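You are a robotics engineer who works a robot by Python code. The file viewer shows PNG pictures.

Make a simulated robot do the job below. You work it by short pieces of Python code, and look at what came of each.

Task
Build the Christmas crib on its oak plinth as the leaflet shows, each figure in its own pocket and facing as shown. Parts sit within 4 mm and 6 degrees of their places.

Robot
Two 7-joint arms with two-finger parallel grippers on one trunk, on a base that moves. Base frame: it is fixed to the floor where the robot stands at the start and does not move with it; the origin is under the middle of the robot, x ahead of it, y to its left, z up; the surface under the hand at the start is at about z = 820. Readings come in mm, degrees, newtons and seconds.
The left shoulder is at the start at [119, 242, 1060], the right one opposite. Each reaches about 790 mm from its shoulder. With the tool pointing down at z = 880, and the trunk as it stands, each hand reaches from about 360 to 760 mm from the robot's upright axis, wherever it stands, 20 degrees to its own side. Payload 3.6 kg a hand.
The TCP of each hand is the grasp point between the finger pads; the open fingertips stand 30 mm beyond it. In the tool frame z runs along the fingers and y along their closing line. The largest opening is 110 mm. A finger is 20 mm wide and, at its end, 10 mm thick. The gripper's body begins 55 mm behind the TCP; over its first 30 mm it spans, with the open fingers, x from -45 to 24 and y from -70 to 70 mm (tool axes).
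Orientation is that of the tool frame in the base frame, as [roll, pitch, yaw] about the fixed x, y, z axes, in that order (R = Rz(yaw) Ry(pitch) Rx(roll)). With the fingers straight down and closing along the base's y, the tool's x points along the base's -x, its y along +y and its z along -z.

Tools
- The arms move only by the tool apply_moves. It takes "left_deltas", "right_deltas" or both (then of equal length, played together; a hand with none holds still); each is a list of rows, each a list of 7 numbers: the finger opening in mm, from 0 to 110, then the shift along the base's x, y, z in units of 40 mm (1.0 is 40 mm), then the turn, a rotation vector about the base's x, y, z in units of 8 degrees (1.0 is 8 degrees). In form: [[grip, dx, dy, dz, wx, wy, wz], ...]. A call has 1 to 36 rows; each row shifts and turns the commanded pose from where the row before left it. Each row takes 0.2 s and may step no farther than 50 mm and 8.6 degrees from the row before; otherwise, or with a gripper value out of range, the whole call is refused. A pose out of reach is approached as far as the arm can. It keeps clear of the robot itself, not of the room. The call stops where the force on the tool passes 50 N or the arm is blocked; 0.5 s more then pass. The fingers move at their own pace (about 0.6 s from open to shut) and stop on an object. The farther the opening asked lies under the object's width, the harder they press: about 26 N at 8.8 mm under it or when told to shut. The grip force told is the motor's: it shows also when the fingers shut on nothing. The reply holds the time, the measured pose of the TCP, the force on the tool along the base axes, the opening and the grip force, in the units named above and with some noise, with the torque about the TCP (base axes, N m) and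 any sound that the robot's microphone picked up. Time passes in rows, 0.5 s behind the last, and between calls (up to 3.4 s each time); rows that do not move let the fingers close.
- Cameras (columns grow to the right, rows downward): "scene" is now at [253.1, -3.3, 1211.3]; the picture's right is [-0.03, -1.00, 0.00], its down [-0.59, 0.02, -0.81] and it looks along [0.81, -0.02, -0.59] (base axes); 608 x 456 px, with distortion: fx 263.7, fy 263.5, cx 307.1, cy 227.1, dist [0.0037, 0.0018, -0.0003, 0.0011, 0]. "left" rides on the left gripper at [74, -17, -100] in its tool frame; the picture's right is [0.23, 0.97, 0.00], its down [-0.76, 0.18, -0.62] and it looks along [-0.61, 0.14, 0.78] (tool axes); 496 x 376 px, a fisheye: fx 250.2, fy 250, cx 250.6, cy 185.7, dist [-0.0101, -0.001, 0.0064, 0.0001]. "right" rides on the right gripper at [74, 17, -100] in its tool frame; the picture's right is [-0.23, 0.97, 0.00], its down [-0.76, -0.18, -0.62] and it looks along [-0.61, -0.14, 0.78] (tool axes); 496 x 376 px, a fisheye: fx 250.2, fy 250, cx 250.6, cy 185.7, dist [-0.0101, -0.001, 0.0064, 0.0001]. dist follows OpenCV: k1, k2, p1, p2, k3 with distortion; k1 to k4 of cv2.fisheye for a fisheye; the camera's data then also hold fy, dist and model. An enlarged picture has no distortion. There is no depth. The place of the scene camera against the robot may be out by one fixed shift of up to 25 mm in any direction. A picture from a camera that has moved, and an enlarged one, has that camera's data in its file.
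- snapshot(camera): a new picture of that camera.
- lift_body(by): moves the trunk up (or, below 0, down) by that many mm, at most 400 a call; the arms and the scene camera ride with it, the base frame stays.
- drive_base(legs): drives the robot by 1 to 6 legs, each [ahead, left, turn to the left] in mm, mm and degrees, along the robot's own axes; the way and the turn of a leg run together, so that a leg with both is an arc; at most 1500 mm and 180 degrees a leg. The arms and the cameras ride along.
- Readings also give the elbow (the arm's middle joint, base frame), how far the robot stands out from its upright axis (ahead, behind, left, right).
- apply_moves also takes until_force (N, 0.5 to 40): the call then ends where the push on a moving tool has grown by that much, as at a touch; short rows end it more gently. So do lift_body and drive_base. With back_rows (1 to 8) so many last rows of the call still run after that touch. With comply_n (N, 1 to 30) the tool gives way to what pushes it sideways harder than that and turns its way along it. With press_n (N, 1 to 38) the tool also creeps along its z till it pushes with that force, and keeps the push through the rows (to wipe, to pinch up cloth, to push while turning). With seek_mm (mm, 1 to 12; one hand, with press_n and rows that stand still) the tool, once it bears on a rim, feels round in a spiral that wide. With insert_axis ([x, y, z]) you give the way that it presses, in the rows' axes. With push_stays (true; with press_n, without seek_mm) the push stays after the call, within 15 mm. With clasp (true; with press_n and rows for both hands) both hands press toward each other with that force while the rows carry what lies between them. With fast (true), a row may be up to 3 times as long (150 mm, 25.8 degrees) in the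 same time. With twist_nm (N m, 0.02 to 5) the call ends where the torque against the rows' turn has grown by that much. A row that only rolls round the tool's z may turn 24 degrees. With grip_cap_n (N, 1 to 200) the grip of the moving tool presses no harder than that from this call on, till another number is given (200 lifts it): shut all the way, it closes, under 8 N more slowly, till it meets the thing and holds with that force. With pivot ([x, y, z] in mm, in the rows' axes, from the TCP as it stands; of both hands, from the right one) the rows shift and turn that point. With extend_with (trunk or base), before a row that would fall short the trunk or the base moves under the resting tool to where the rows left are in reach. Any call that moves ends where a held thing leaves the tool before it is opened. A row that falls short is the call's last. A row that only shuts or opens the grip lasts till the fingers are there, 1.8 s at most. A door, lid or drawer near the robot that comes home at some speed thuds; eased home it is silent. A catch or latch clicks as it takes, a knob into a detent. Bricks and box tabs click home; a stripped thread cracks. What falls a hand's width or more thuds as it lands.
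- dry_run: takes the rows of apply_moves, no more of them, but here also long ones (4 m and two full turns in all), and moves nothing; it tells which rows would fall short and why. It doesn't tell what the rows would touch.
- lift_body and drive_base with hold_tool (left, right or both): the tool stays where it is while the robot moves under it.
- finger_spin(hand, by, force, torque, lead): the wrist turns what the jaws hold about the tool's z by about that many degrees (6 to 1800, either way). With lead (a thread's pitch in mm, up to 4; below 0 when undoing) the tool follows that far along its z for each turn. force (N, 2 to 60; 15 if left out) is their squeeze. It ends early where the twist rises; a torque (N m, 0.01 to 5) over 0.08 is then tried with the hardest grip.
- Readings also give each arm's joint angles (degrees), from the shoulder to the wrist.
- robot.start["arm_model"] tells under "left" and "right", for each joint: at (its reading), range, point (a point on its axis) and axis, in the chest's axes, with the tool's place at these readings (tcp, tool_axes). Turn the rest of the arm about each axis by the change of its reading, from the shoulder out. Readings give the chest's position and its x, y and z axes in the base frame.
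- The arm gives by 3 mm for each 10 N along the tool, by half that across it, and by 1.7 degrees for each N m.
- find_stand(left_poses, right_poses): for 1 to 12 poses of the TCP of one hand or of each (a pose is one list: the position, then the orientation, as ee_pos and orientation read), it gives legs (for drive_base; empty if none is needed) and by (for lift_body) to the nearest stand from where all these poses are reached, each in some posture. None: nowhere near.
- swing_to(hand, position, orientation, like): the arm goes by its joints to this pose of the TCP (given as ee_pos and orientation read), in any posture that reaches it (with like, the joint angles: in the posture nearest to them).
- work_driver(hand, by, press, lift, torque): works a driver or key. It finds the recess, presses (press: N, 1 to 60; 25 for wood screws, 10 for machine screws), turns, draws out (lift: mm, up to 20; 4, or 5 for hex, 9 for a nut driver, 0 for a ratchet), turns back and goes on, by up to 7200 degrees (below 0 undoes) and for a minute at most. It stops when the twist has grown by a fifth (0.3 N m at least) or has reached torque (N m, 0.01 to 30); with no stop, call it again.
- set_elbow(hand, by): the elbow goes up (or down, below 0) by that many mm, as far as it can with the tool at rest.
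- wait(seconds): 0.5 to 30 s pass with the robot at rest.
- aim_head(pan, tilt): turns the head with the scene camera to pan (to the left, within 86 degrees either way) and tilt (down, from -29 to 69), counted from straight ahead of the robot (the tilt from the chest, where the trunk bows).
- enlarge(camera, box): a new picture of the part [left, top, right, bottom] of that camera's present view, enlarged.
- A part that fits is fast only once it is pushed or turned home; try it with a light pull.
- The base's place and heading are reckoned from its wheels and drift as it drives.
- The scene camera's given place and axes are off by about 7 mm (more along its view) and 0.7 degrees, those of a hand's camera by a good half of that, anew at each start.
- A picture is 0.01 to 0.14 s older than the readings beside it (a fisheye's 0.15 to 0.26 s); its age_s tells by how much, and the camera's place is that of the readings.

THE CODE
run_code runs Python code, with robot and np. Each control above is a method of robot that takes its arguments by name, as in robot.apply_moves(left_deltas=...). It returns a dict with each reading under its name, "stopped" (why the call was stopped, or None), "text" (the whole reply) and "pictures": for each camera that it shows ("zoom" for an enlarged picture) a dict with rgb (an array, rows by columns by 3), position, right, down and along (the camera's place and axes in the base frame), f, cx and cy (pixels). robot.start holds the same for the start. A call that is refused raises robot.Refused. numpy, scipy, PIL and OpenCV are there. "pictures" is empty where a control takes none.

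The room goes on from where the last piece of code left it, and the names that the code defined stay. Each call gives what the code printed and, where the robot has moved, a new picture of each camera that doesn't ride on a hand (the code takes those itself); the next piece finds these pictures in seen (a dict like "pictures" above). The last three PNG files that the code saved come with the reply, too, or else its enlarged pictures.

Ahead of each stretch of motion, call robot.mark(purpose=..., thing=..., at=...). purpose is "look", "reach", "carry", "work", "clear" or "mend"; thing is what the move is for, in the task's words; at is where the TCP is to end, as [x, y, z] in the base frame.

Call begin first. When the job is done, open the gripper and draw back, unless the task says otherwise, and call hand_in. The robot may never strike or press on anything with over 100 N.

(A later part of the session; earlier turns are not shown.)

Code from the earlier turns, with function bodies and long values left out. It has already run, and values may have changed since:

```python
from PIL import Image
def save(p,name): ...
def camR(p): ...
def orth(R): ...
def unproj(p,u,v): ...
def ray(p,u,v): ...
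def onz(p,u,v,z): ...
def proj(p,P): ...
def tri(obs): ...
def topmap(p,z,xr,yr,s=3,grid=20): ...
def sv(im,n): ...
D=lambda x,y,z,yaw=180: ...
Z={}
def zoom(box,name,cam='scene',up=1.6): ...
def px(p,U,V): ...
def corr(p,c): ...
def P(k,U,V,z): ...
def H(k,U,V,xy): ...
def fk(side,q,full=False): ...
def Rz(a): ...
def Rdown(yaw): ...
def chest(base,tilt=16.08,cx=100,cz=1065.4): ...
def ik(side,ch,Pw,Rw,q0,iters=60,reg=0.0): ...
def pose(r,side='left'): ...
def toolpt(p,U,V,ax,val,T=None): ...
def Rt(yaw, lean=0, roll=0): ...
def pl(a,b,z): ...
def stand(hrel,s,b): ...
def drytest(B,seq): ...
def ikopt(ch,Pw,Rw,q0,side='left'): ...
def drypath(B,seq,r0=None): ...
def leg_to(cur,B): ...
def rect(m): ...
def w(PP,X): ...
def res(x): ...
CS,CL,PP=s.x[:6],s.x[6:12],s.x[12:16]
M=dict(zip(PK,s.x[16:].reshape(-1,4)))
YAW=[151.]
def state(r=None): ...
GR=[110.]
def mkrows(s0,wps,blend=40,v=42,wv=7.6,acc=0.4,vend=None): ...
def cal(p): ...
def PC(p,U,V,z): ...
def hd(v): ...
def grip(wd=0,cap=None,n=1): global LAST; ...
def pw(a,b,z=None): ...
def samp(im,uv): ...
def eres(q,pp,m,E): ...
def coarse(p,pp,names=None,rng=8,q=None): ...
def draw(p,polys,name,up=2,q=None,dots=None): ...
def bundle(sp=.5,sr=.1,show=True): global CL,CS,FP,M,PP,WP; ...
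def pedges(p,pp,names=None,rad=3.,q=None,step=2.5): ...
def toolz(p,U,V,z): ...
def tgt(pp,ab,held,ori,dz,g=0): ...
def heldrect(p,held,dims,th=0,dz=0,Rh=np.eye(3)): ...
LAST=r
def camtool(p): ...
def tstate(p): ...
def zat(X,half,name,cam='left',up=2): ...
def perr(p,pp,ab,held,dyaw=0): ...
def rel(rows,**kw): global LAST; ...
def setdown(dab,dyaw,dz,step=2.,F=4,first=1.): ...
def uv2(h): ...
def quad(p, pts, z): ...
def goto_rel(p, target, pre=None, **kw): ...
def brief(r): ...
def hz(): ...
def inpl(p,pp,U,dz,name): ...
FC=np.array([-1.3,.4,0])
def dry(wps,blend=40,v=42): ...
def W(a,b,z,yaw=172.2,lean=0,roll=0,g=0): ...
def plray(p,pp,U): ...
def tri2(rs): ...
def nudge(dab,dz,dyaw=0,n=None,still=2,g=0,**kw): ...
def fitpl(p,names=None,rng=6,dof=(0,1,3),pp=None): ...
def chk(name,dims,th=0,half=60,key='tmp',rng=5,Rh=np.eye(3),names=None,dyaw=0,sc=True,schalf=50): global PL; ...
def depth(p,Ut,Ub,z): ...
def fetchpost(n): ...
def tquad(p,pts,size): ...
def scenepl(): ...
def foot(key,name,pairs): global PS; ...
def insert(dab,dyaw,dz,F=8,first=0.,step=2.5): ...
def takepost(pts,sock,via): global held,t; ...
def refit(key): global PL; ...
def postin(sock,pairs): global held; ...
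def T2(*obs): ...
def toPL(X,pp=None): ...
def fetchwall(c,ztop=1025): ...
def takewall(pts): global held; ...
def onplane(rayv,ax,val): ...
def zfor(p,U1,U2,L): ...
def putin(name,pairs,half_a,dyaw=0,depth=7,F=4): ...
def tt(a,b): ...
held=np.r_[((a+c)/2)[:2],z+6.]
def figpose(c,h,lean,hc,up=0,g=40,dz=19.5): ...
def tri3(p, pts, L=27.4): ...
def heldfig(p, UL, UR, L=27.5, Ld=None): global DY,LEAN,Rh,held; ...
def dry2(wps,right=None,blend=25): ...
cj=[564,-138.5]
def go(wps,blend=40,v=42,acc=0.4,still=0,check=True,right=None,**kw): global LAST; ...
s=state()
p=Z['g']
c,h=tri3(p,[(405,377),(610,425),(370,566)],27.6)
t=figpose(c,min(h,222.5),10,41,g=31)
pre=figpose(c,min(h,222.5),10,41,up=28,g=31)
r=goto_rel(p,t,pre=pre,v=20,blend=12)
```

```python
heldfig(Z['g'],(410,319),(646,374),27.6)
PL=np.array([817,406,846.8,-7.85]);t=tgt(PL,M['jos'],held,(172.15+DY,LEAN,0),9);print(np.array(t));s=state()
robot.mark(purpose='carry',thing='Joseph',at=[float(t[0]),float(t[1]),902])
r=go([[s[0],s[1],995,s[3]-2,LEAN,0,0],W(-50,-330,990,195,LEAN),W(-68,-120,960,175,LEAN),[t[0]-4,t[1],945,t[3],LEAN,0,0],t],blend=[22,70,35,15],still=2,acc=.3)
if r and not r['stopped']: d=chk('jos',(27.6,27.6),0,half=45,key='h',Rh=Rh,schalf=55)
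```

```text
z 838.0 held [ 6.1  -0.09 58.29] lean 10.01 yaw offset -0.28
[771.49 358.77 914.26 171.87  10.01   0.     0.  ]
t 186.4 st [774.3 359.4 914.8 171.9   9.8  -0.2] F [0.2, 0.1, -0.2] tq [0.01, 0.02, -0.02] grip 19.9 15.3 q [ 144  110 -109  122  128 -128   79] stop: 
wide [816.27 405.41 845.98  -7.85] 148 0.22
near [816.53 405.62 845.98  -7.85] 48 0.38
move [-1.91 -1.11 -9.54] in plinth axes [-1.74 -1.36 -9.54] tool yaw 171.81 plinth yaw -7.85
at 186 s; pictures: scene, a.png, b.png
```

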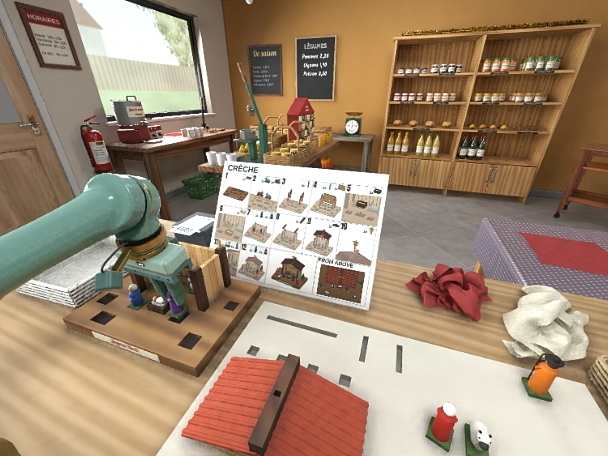

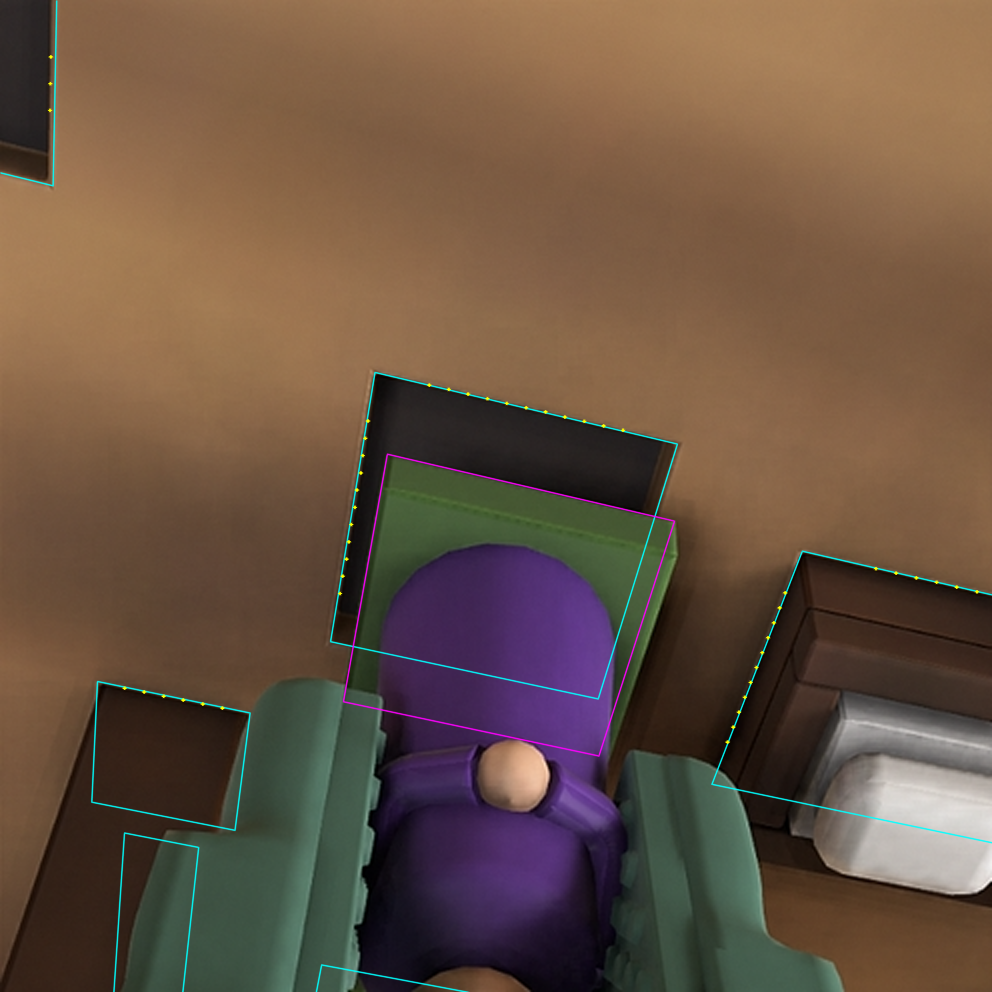

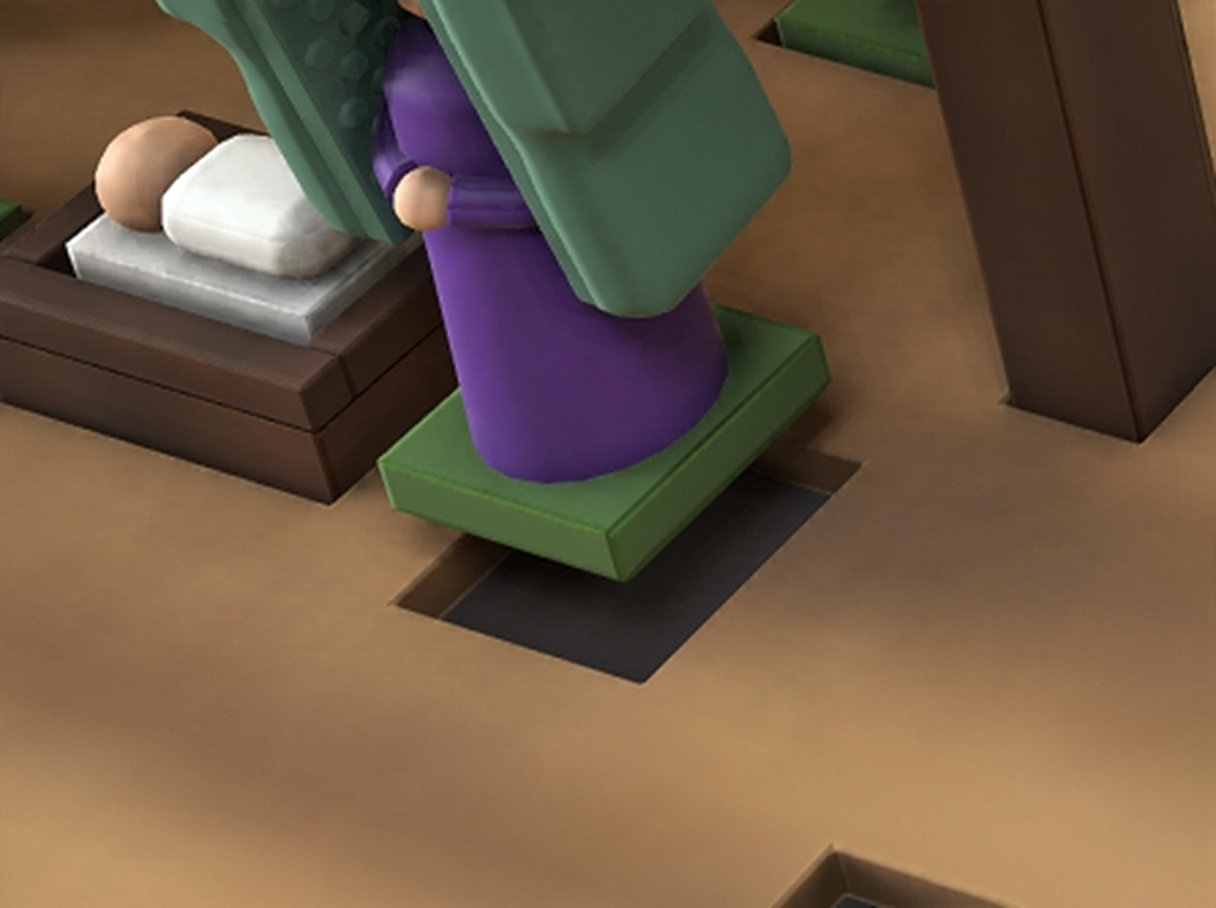

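```python
putin('jos',[((387,455),(623,582)),((675,521),(390,507))],13.8)
Z['tmp']=zat(w(PP,[-34,-20,20]),90,'b.png','scene')
p=robot.snapshot(camera='right')['pictures']['right'];Image.fromarray(p['rgb']).resize((992,752),Image.LANCZOS).save('a.png')
p=Z['ra'];print('b1',[PC(p,*u,848) for u in [(377,285),(596,162)]],'b2',[PC(p,*u,848) for u in [(150,583),(327,560)]],'o2 b2',PC('o2',125,366,848))
```

```text
scene wide [813.84 402.58 847.85  -7.93] 155 0.15
scene near [813.79 402.44 847.85  -7.93]
[-11.86 -12.41   9.41] 0.02 tool [ 19.44 -13.94  56.1 ]
[-12.01  15.24   9.73] 0.06 tool [19.69 13.71 55.8 ]
foot centre [1.87 1.41 9.57] edge angle 0.31
t 188.7 st [771.1 358.1 900.6 171.9   9.9  -0.1] F [1.2, -0.7, 1.9] tq [-0.07, 0.02, -0.06] grip 19.9 14.8 q [ 144  111 -111  123  125 -125   77] stop: stopped in row 8 (left hand): the force on the tool changed by as much as was asked; the commanded pose now li
sank 13.7
b1 [array([ 487.75, -132.  ,  848.  ]), array([508.52, -56.56, 848.  ])] b2 [array([ 512.66, -266.33,  848.  ]), array([ 556.6 , -202.18,  848.  ])] o2 b2 [ 558.98 -202.27  848.  ]
at 189 s; pictures: scene, b.png, a.png
```

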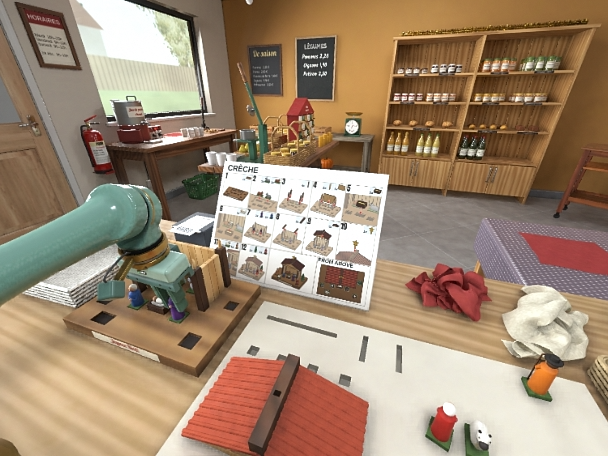

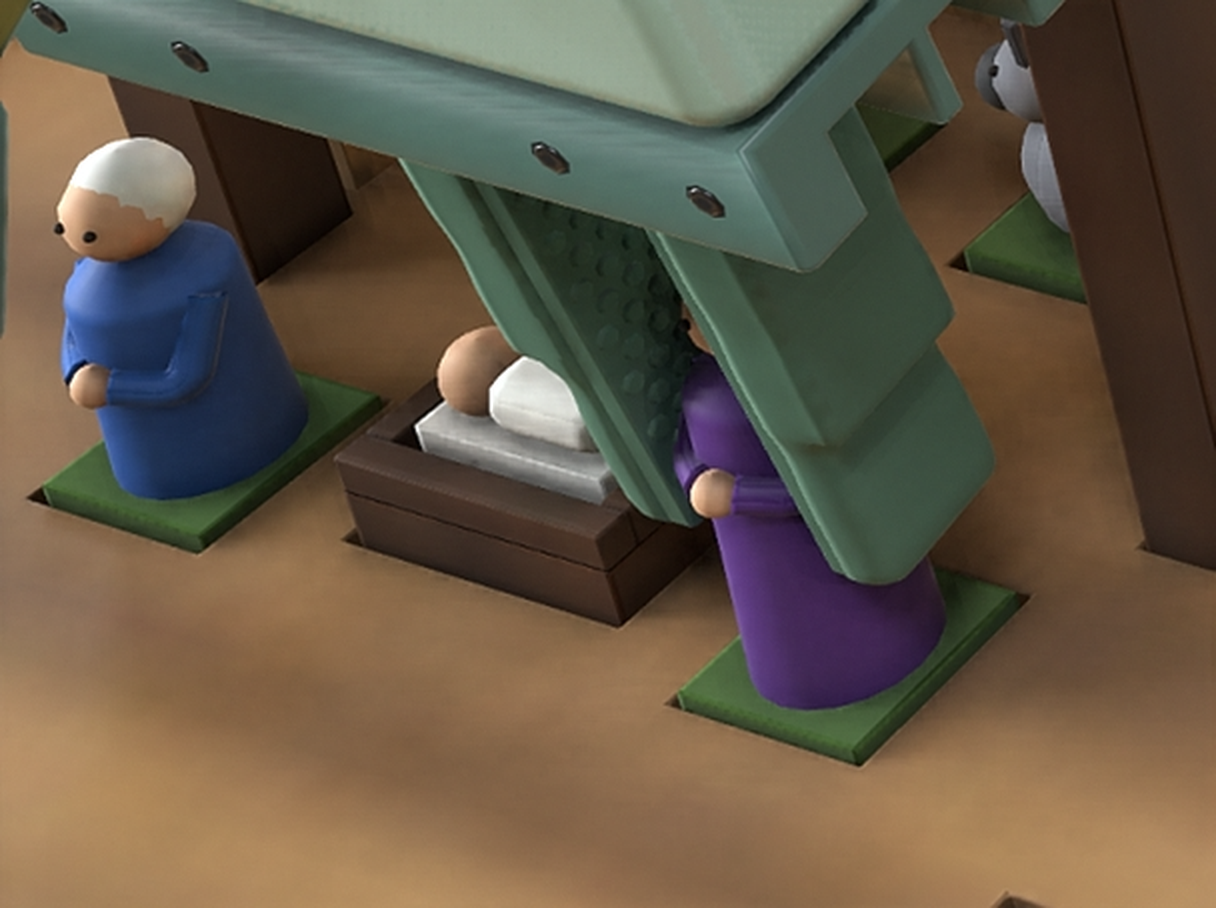

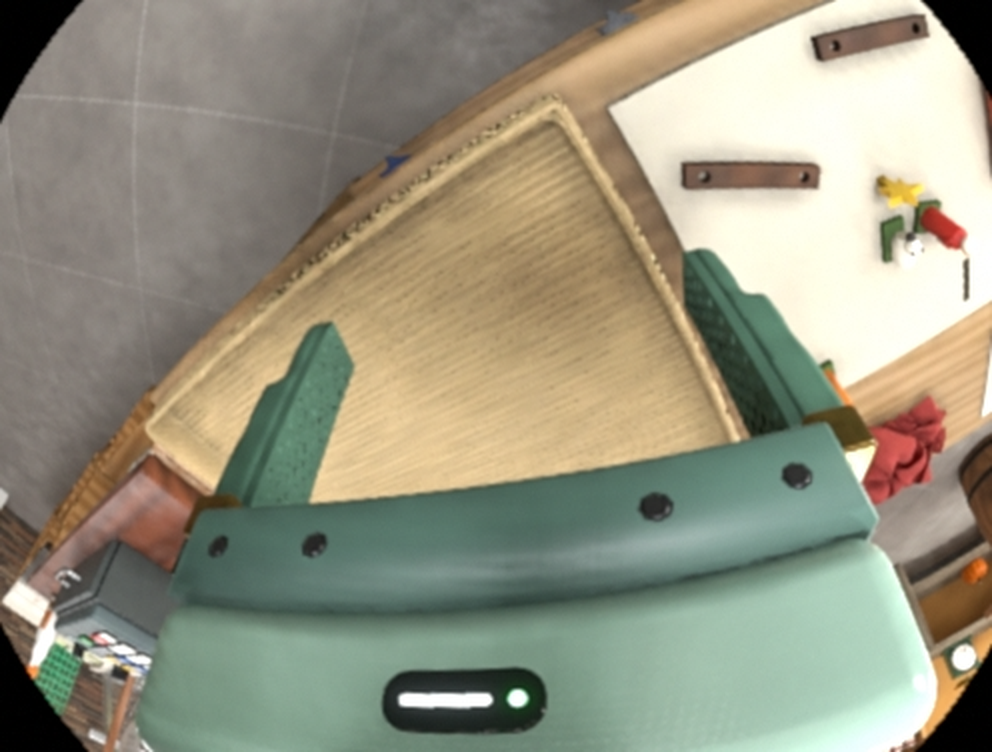

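```python
print(state())
```

```text
[771.1 358.1 900.6 171.9   9.9  -0.1]
at 189 s; pictures: none, as the robot has not moved
```

```python
p=zoom([0,0,608,456],'a.png','scene',up=1.6)
print(CS,CL)
```

```text
[ 2.12 -9.12 -6.88 -1.04 -0.09 -0.27] [ 1.57  6.86  0.03 -0.16 -0.22  0.  ]
at 189 s; pictures: a.png
```

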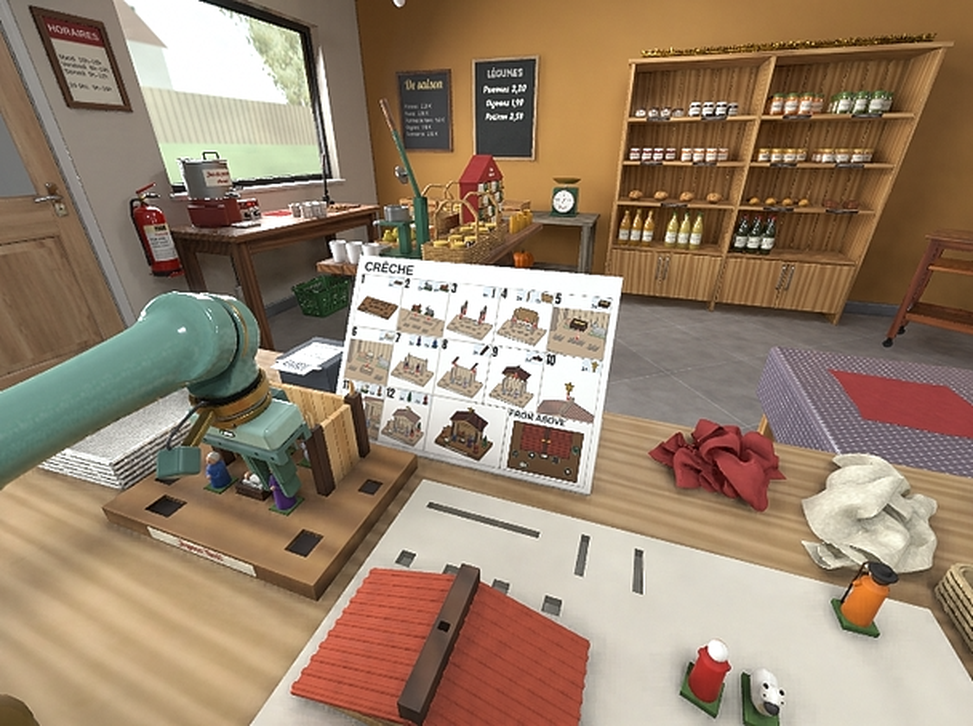

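```python
p=zoom([268,205,348,265],'a.png','scene',up=2)
p=zoom([305,215,385,275],'b.png','scene',up=2)
p=zoom([262,245,382,320],'c.png','scene',up=2)
```

```text
at 189 s; pictures: a.png, b.png, c.png
```

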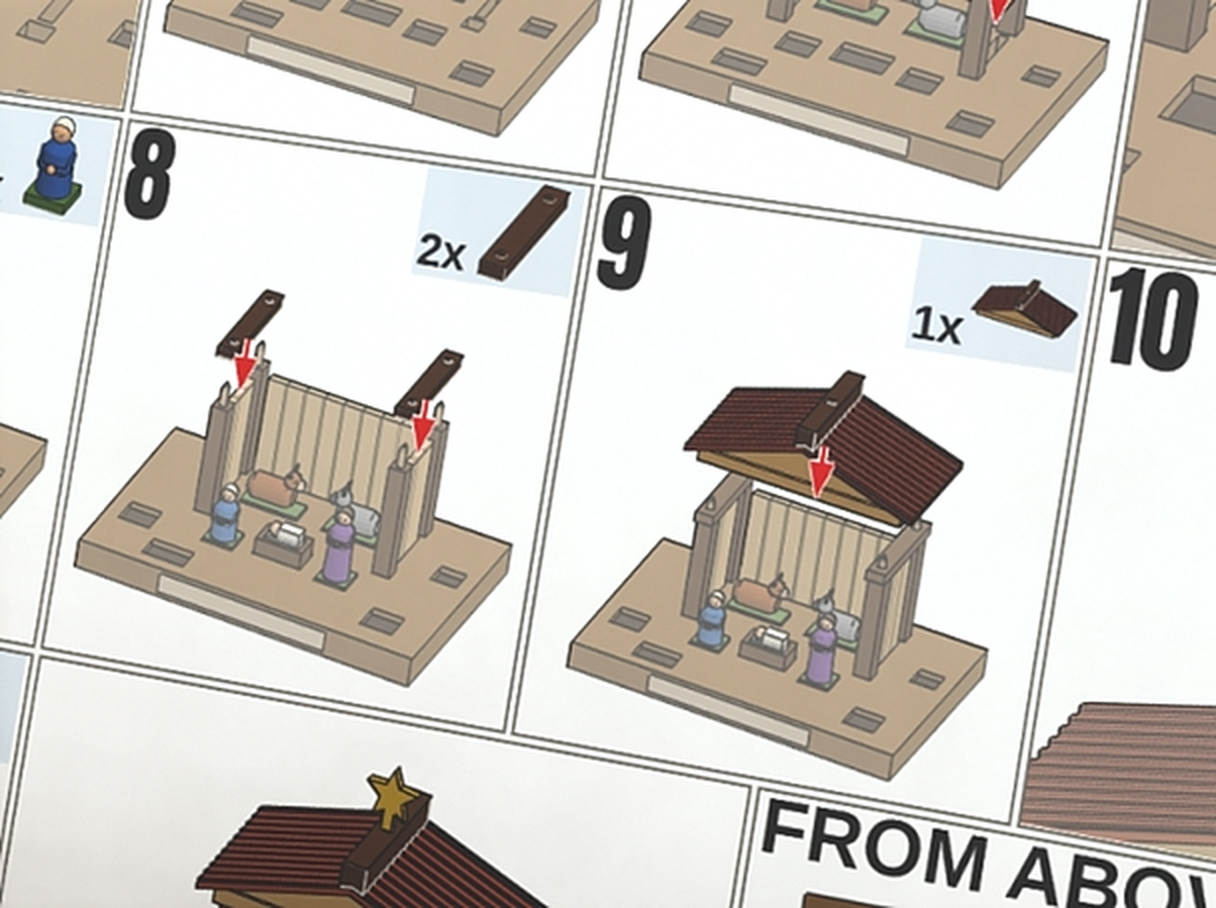

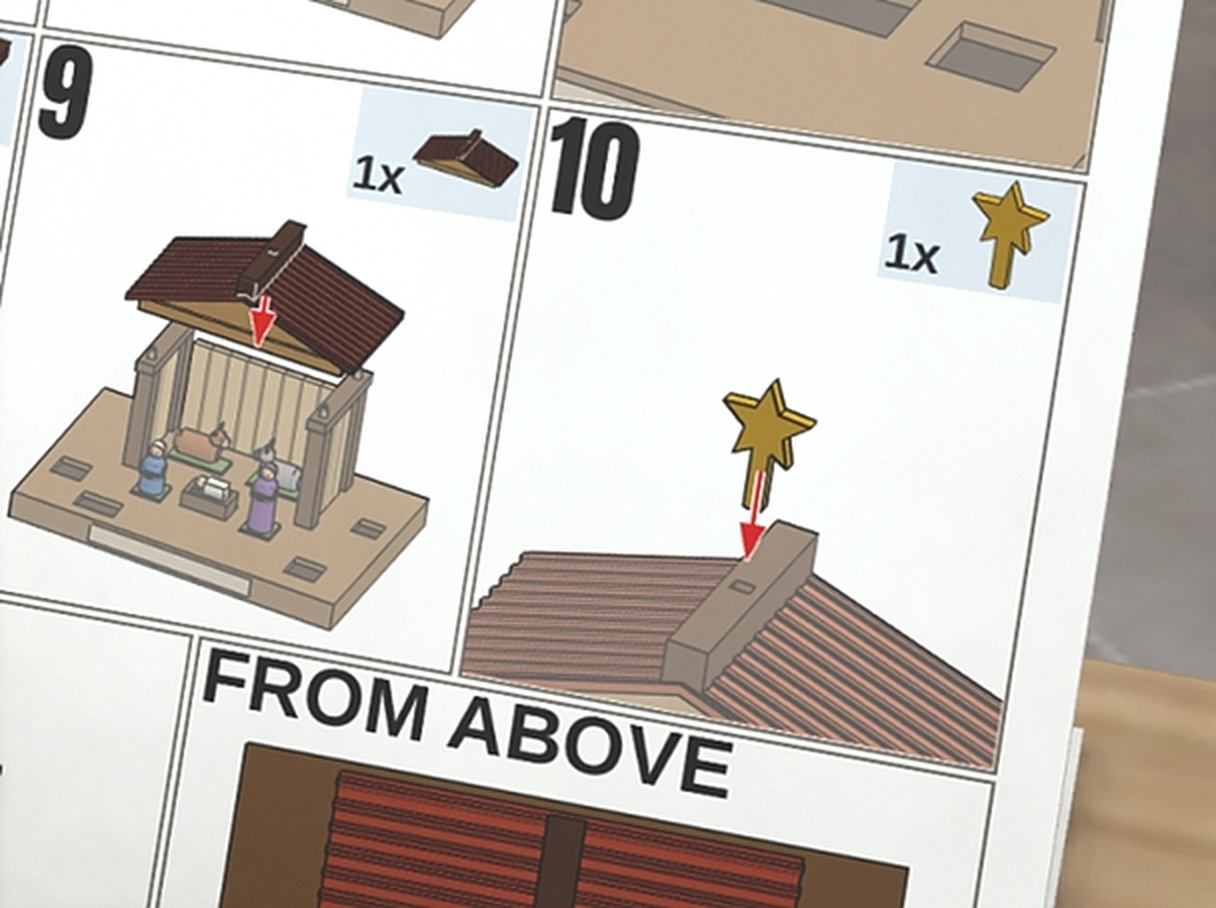

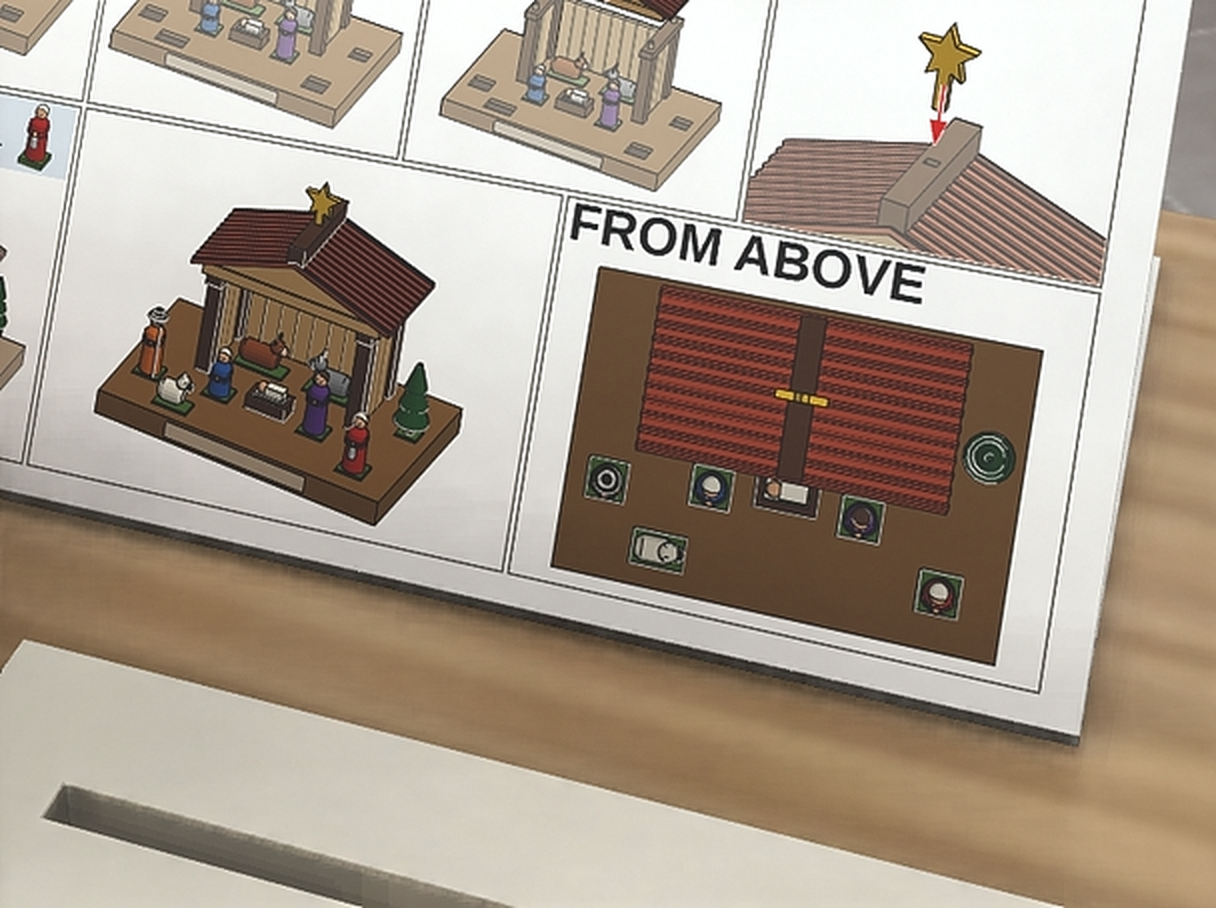

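```python
s=state();print(toPL(s[:3]))
up=s[:3]-Rt(*s[3:6])[:,2]*62
wps=[[*up,s[3],8,0,31],[690,130,975,135,0,0,36],[560,-50,965,90,0,0,40],[499,-94,900,74.6,0,0,40]]
print(up,dry(wps,blend=[25,60,50]))
```

```text
[-38.52 -53.28  54.62]
[760.53 359.49 961.68] every row is in reach
at 189 s; pictures: scene
```

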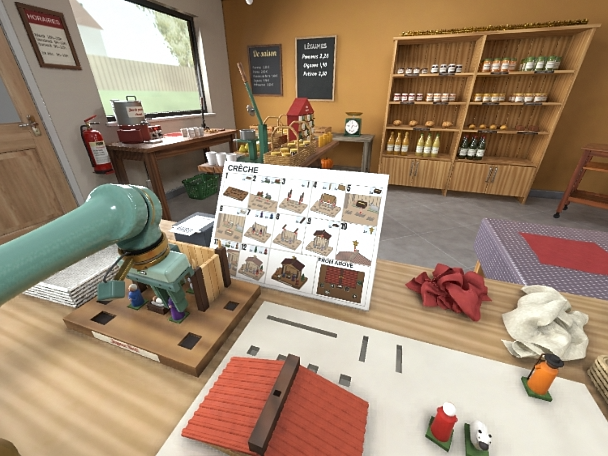

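```python
robot.mark(purpose='clear',thing='Joseph',at=[float(x) for x in up])
grip(31)
robot.mark(purpose='reach',thing='first beam',at=[499,-94,868])
r=go(wps,blend=[22,60,50],still=2)
Z['g']=zat([499,-94,845],75,'a.png')
p=zat(w(PP,[-20,0,30]),110,'b.png','scene')
```

```text
t 189.3 st [771.1 358.2 900.  171.9   9.9  -0.1] F [0.3, -0.6, 0.6] tq [-0.01, 0.0, 0.0] grip 31.1 0.1 q [ 144  111 -111  123  125 -125   77] stop: 
t 193.4 st [499.5 -95.2 902.   74.8  -0.2  -0.1] F [0.0, 0.4, 0.2] tq [-0.02, 0.0, -0.01] grip 39.1 0.1 q [ 114   10  -89  123  131 -106   71] stop:
at 193 s; pictures: scene, a.png, b.png
```

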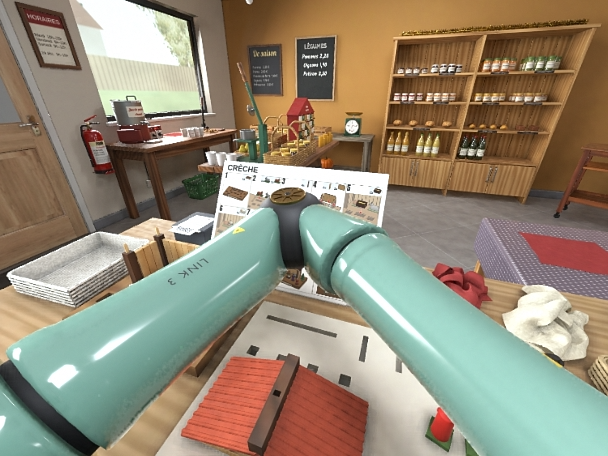

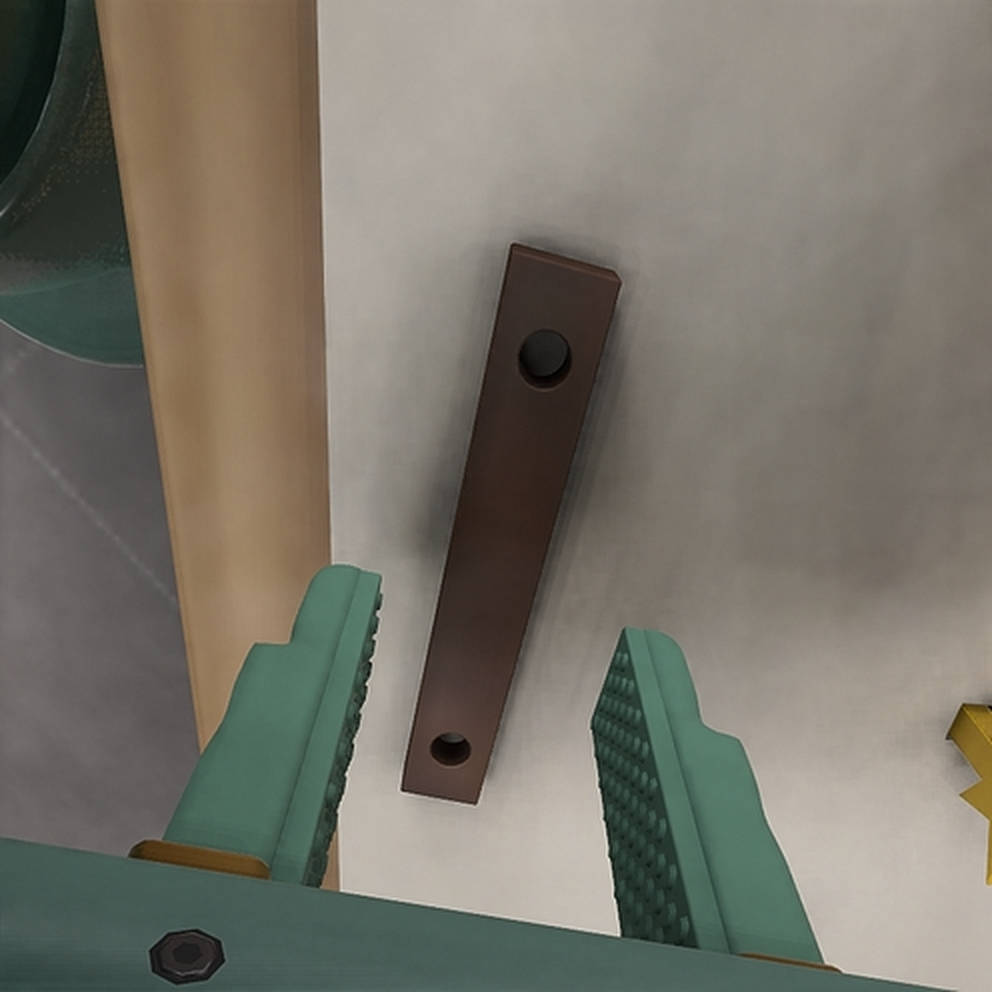

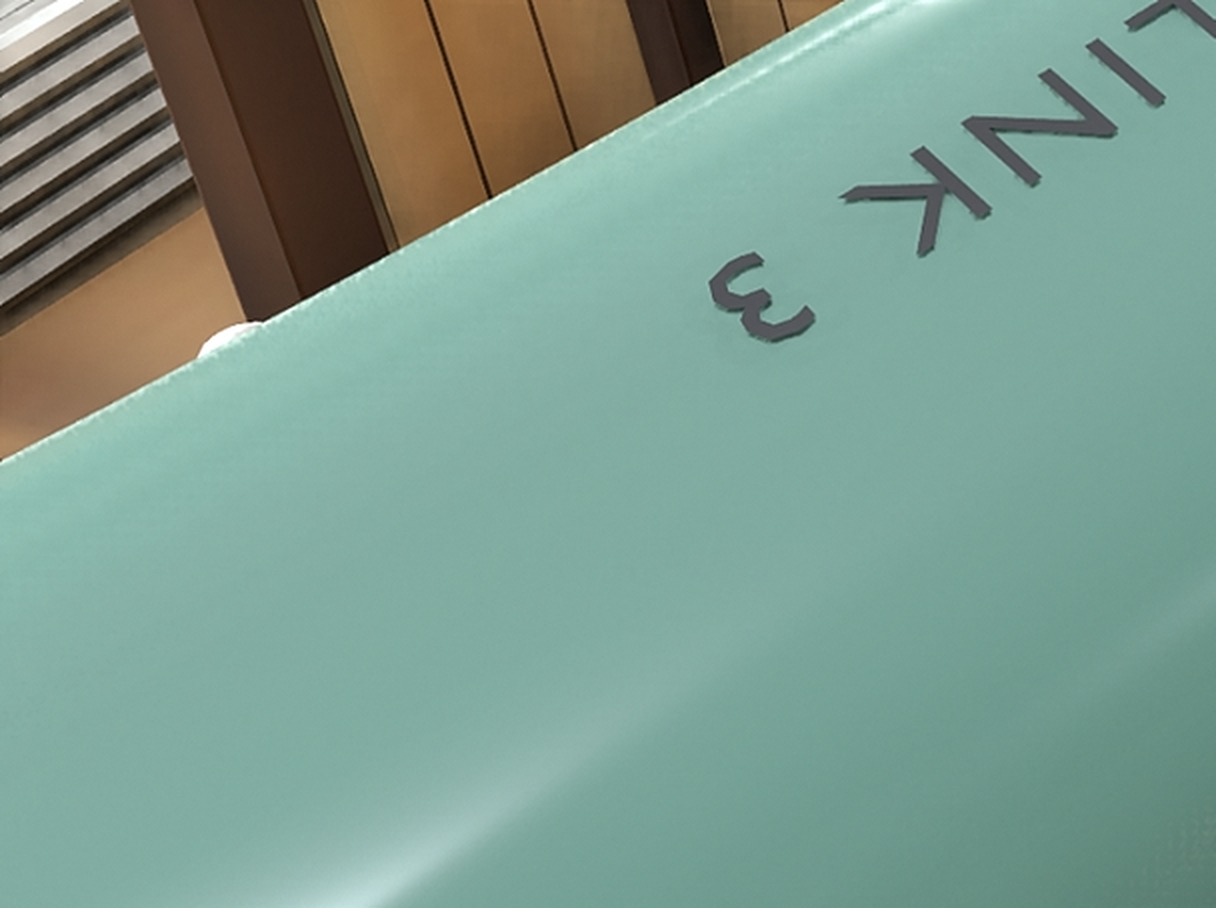

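```python
p=Z['g']
for z in (844,846,848):
    c,h=quad(p,[(512,249),(616,277),(477,804),(401,790)],z)
    h1,h2=PC(p,545,359,z),PC(p,450,748.5,z);print(h1,h2,np.linalg.norm(h1-h2),hd(h1-h2),(h1+h2)/2, 'hole d',np.linalg.norm(PC(p,518.5,355,z)-PC(p,571.5,363,z)))
    print('depth',depth(p,(616,277),(621,281),z),depth(p,(545,389),(545,377),z))
print(tstate(p),state())
```

```text
centre [497.09 -94.67 844.  ] yaw 74.84 (np.float64(74.8), np.float64(74.9)) len 107.69 wid 17.31
[508.04 -56.13 844.  ] [ 486.49 -133.26  844.  ] 80.08018068997121 74.39433168665508 [497.27 -94.7  844.  ] hole d 8.896922294752276
depth -5.5 8.3
centre [497.15 -93.79 846.  ] yaw 74.84 (np.float64(74.8), np.float64(74.9)) len 106.36 wid 17.09
[507.97 -55.73 846.  ] [ 486.69 -131.9   846.  ] 79.0856593255969 74.3943316866551 [497.33 -93.82 846.  ] hole d 8.786430794570022
depth -5.5 8.2
centre [497.22 -92.91 848.  ] yaw 74.84 (np.float64(74.8), np.float64(74.9)) len 105.02 wid 16.88
[507.89 -55.33 848.  ] [ 486.89 -130.55  848.  ] 78.09113796122261 74.39433168665506 [497.39 -92.94 848.  ] hole d 8.675939294387598
depth -5.4 8.1
[498.06 -94.14 900.63  74.81  -0.15  -0.05] [499.5 -95.2 902.   74.8  -0.2  -0.1]
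at 193 s; pictures: none, as the robot has not moved
```

```python
h=74.7;c=np.array([497.3,-93.7]);T=np.r_[c,867.5]-Rt(h)@[FC[0],FC[1],0]
r=goto_rel(p,[*T,h,0,0,32],v=16,still=1)
print(hz())
r=grip(0,200)
r=rel([[0,0,0,0]])
Z['g2']=p=zat([497,-94,845],70,'a.png');print(tstate(p))
```

```text
t 195.4 st [498.3 -92.7 868.6  74.8   0.    0. ] F [-0.5, 0.1, -0.3] tq [0.0, 0.03, -0.01] grip 32.2 0.1 q [ 110   10  -93  124  124 -104   71] stop: 
[497.43 -92.51 866.63]
t 196.0 st [498.3 -92.8 868.5  74.8   0.    0.1] F [-0.1, 0.0, 0.5] tq [-0.03, 0.01, -0.01] grip 16.8 25.6 q [ 110   10  -93  124  124 -104   71] stop: 
t 196.3 st [498.1 -92.7 868.7  74.8   0.    0.1] F [-0.2, 0.7, 0.4] tq [0.01, 0.01, 0.0] grip 16.8 26.1 q [ 110   10  -93  124  124 -104   71] stop: 
[497.2  -92.47 866.7   74.71   0.    -0.01]
at 196 s; pictures: scene, a.png
```

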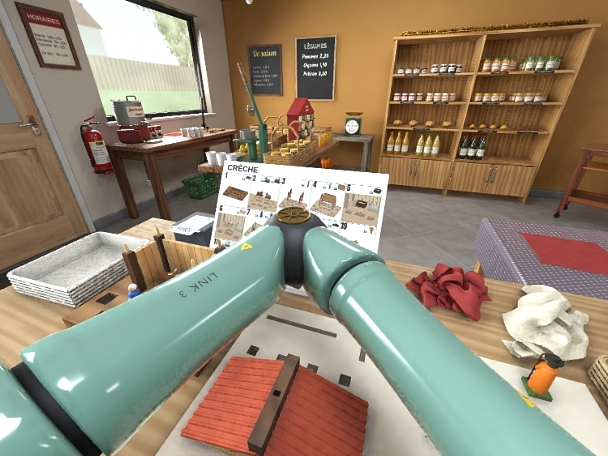

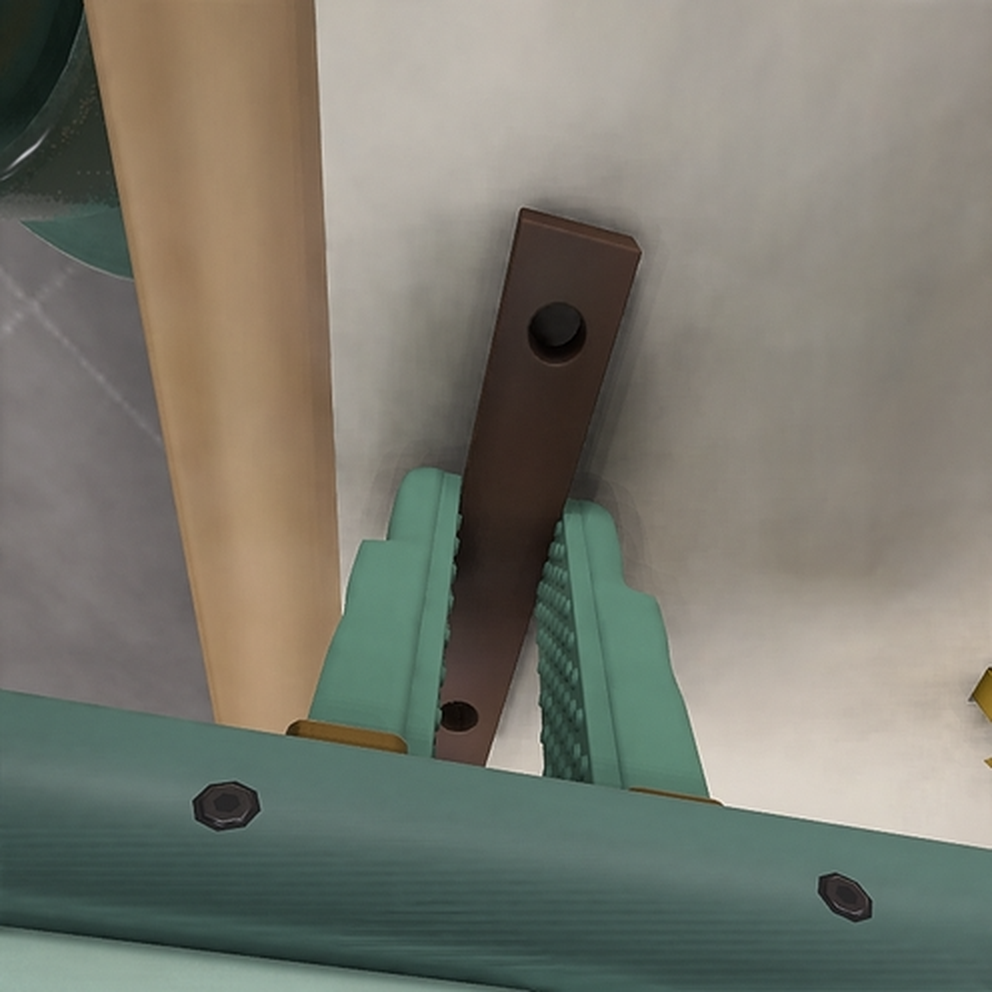

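```python
def beamheld(p,U1,U2):
    global held,HB,BA
    z=zfor(p,U1,U2,78.7);HB=np.array([toolz(p,*U1,z),toolz(p,*U2,z)]);held=HB.mean(0)+[0,0,10];BA=hd(HB[0]-HB[1]);print('holes',HB,'held',held,'angle',round(BA,2))
beamheld(p,(557,333.5),(459.5,716.5))
e=tgt(PL,[39.35,84],held,(172.15+BA,0,0),970.5-PL[2]);print(e)
wps=[[499,-92,935,76,0,0,0],[700,110,995,130,0,0,0],W(0,-130,1012,165),[*e[:2],1012,e[3],0,0,0],e]
print(dry(wps,blend=[35,70,50,12]))
```

```text
holes [[ 37.78   0.07  20.65]
 [-40.92   0.15  20.65]] held [-1.57  0.11 30.65] angle -0.06
[np.float64(865.411752453983), np.float64(483.56483255381664), np.float64(1001.1473471102269), np.float64(172.0936565575804), 0, 0, 0]
every row is in reach
at 196 s; pictures: scene
```

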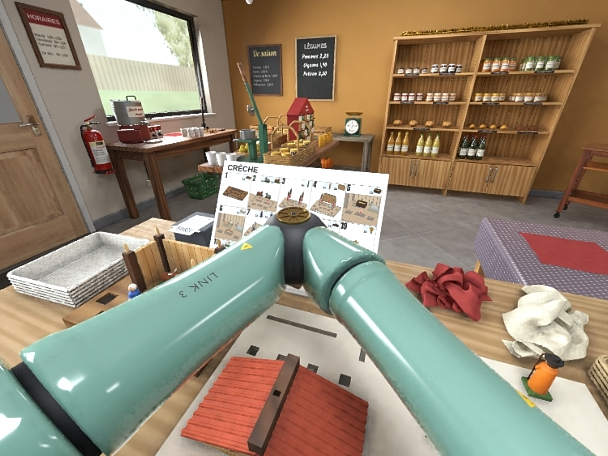

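```python
robot.mark(purpose='carry',thing='first beam',at=[float(e[0]),float(e[1]),975.])
r=go(wps,blend=[35,70,50,12],still=2)
Z['h']=p=zat(w(PL,[39,84,115]),65,'a.png')
Z['hs']=zat(w(PP,[39,84,115]),75,'b.png','scene')
print(tstate(p))
```

```text
t 201.0 st [ 866.7  484.3 1001.6  171.6    0.4    0.1] F [-0.4, 0.1, 0.8] tq [0.01, 0.05, 0.01] grip 16.8 26.0 q [ 140   90  -96   71  146 -154   66] stop: 
[ 865.82  483.47 1000.42  171.61    0.27    0.1 ]
at 201 s; pictures: scene, a.png, b.png
```

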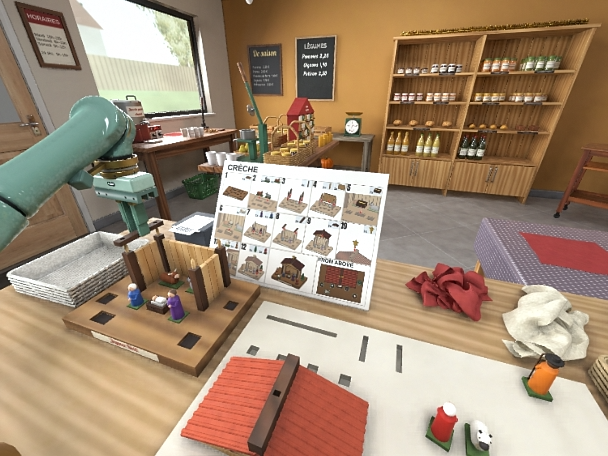

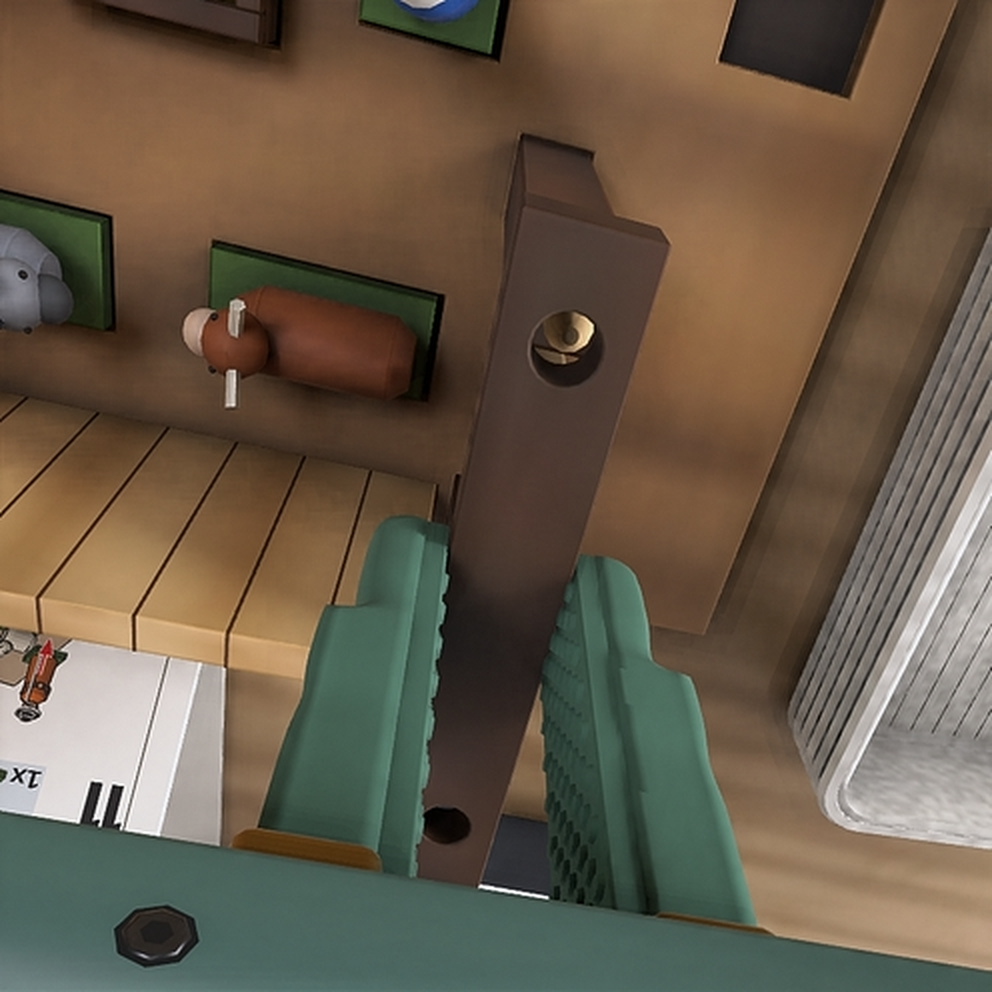

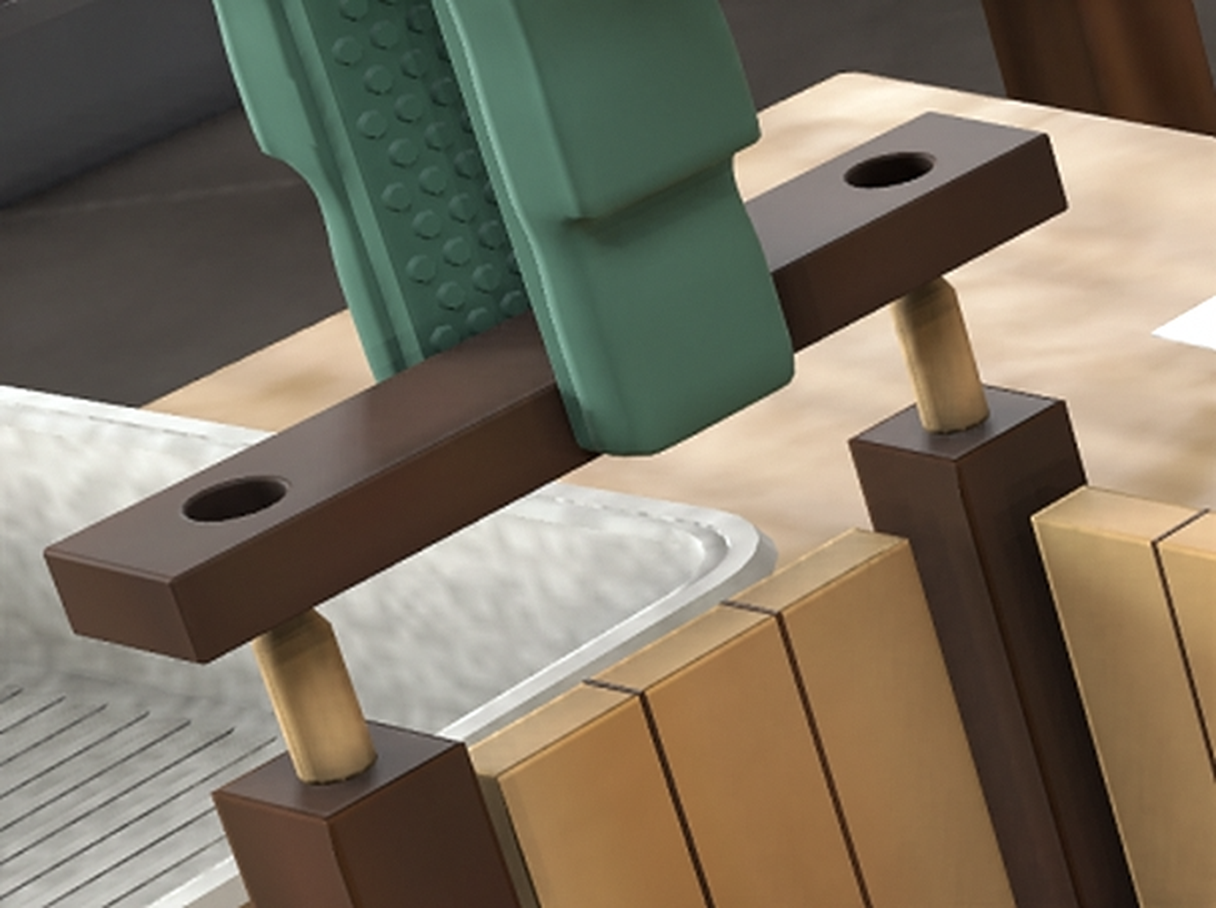

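```python
beamheld(p,(566.5,349),(447,824.5))
T,R=p['tool'];Hw=HB@R.T+T
pw=zat(w(PL,[0,84,0]),130,None);pp,E,e_=fitpl(pw,rng=5,dof=(0,1,2,3),pp=PL);print(pp,len(E),e_)
print('holes in PL',toPL(Hw[0],pp),toPL(Hw[1],pp))
for z in (964,966,968): print('tip',toPL(PC(p,571,328,z),pp))
PS=scenepl();ps=Z['hs']
for nm,U,z in (('peg0 base',(338,766),97.8),('peg1 base',(953,418),97.8),('hole0',(235,498),toPL(Hw[0],pp)[2]),('hole1',(890,170),toPL(Hw[1],pp)[2])):
    print(nm,onplane(plray(ps,PS,U),2,z),onplane(plray(ps,PS,U),1,84))
```

```text
holes [[ 37.68   0.03  20.9 ]
 [-41.02   0.33  20.9 ]] held [-1.67  0.18 30.9 ] angle -0.22
[818.14 407.09 846.58  -7.8 ] 126 0.1614055141432755
holes in PL [ -0.71  82.53 132.76] [ 77.99  82.03 133.13]
tip [  0.51  84.13 117.42]
tip [  0.04  83.91 119.42]
tip [ -0.44  83.69 121.42]
scene wide [813.87 402.6  847.74  -7.92] 160 0.21
peg0 base [ 1.97 85.78 97.8 ] [ 0.86 84.   98.85]
peg1 base [80.88 86.15 97.8 ] [79.2  84.   99.06]
hole0 [ -2.22  80.01 132.76] [  0.28  84.   130.67]
hole1 [ 75.94  78.53 133.13] [ 80.23  84.   130.26]
at 201 s; pictures: 800_zoom.png, 802_zoom.png
```

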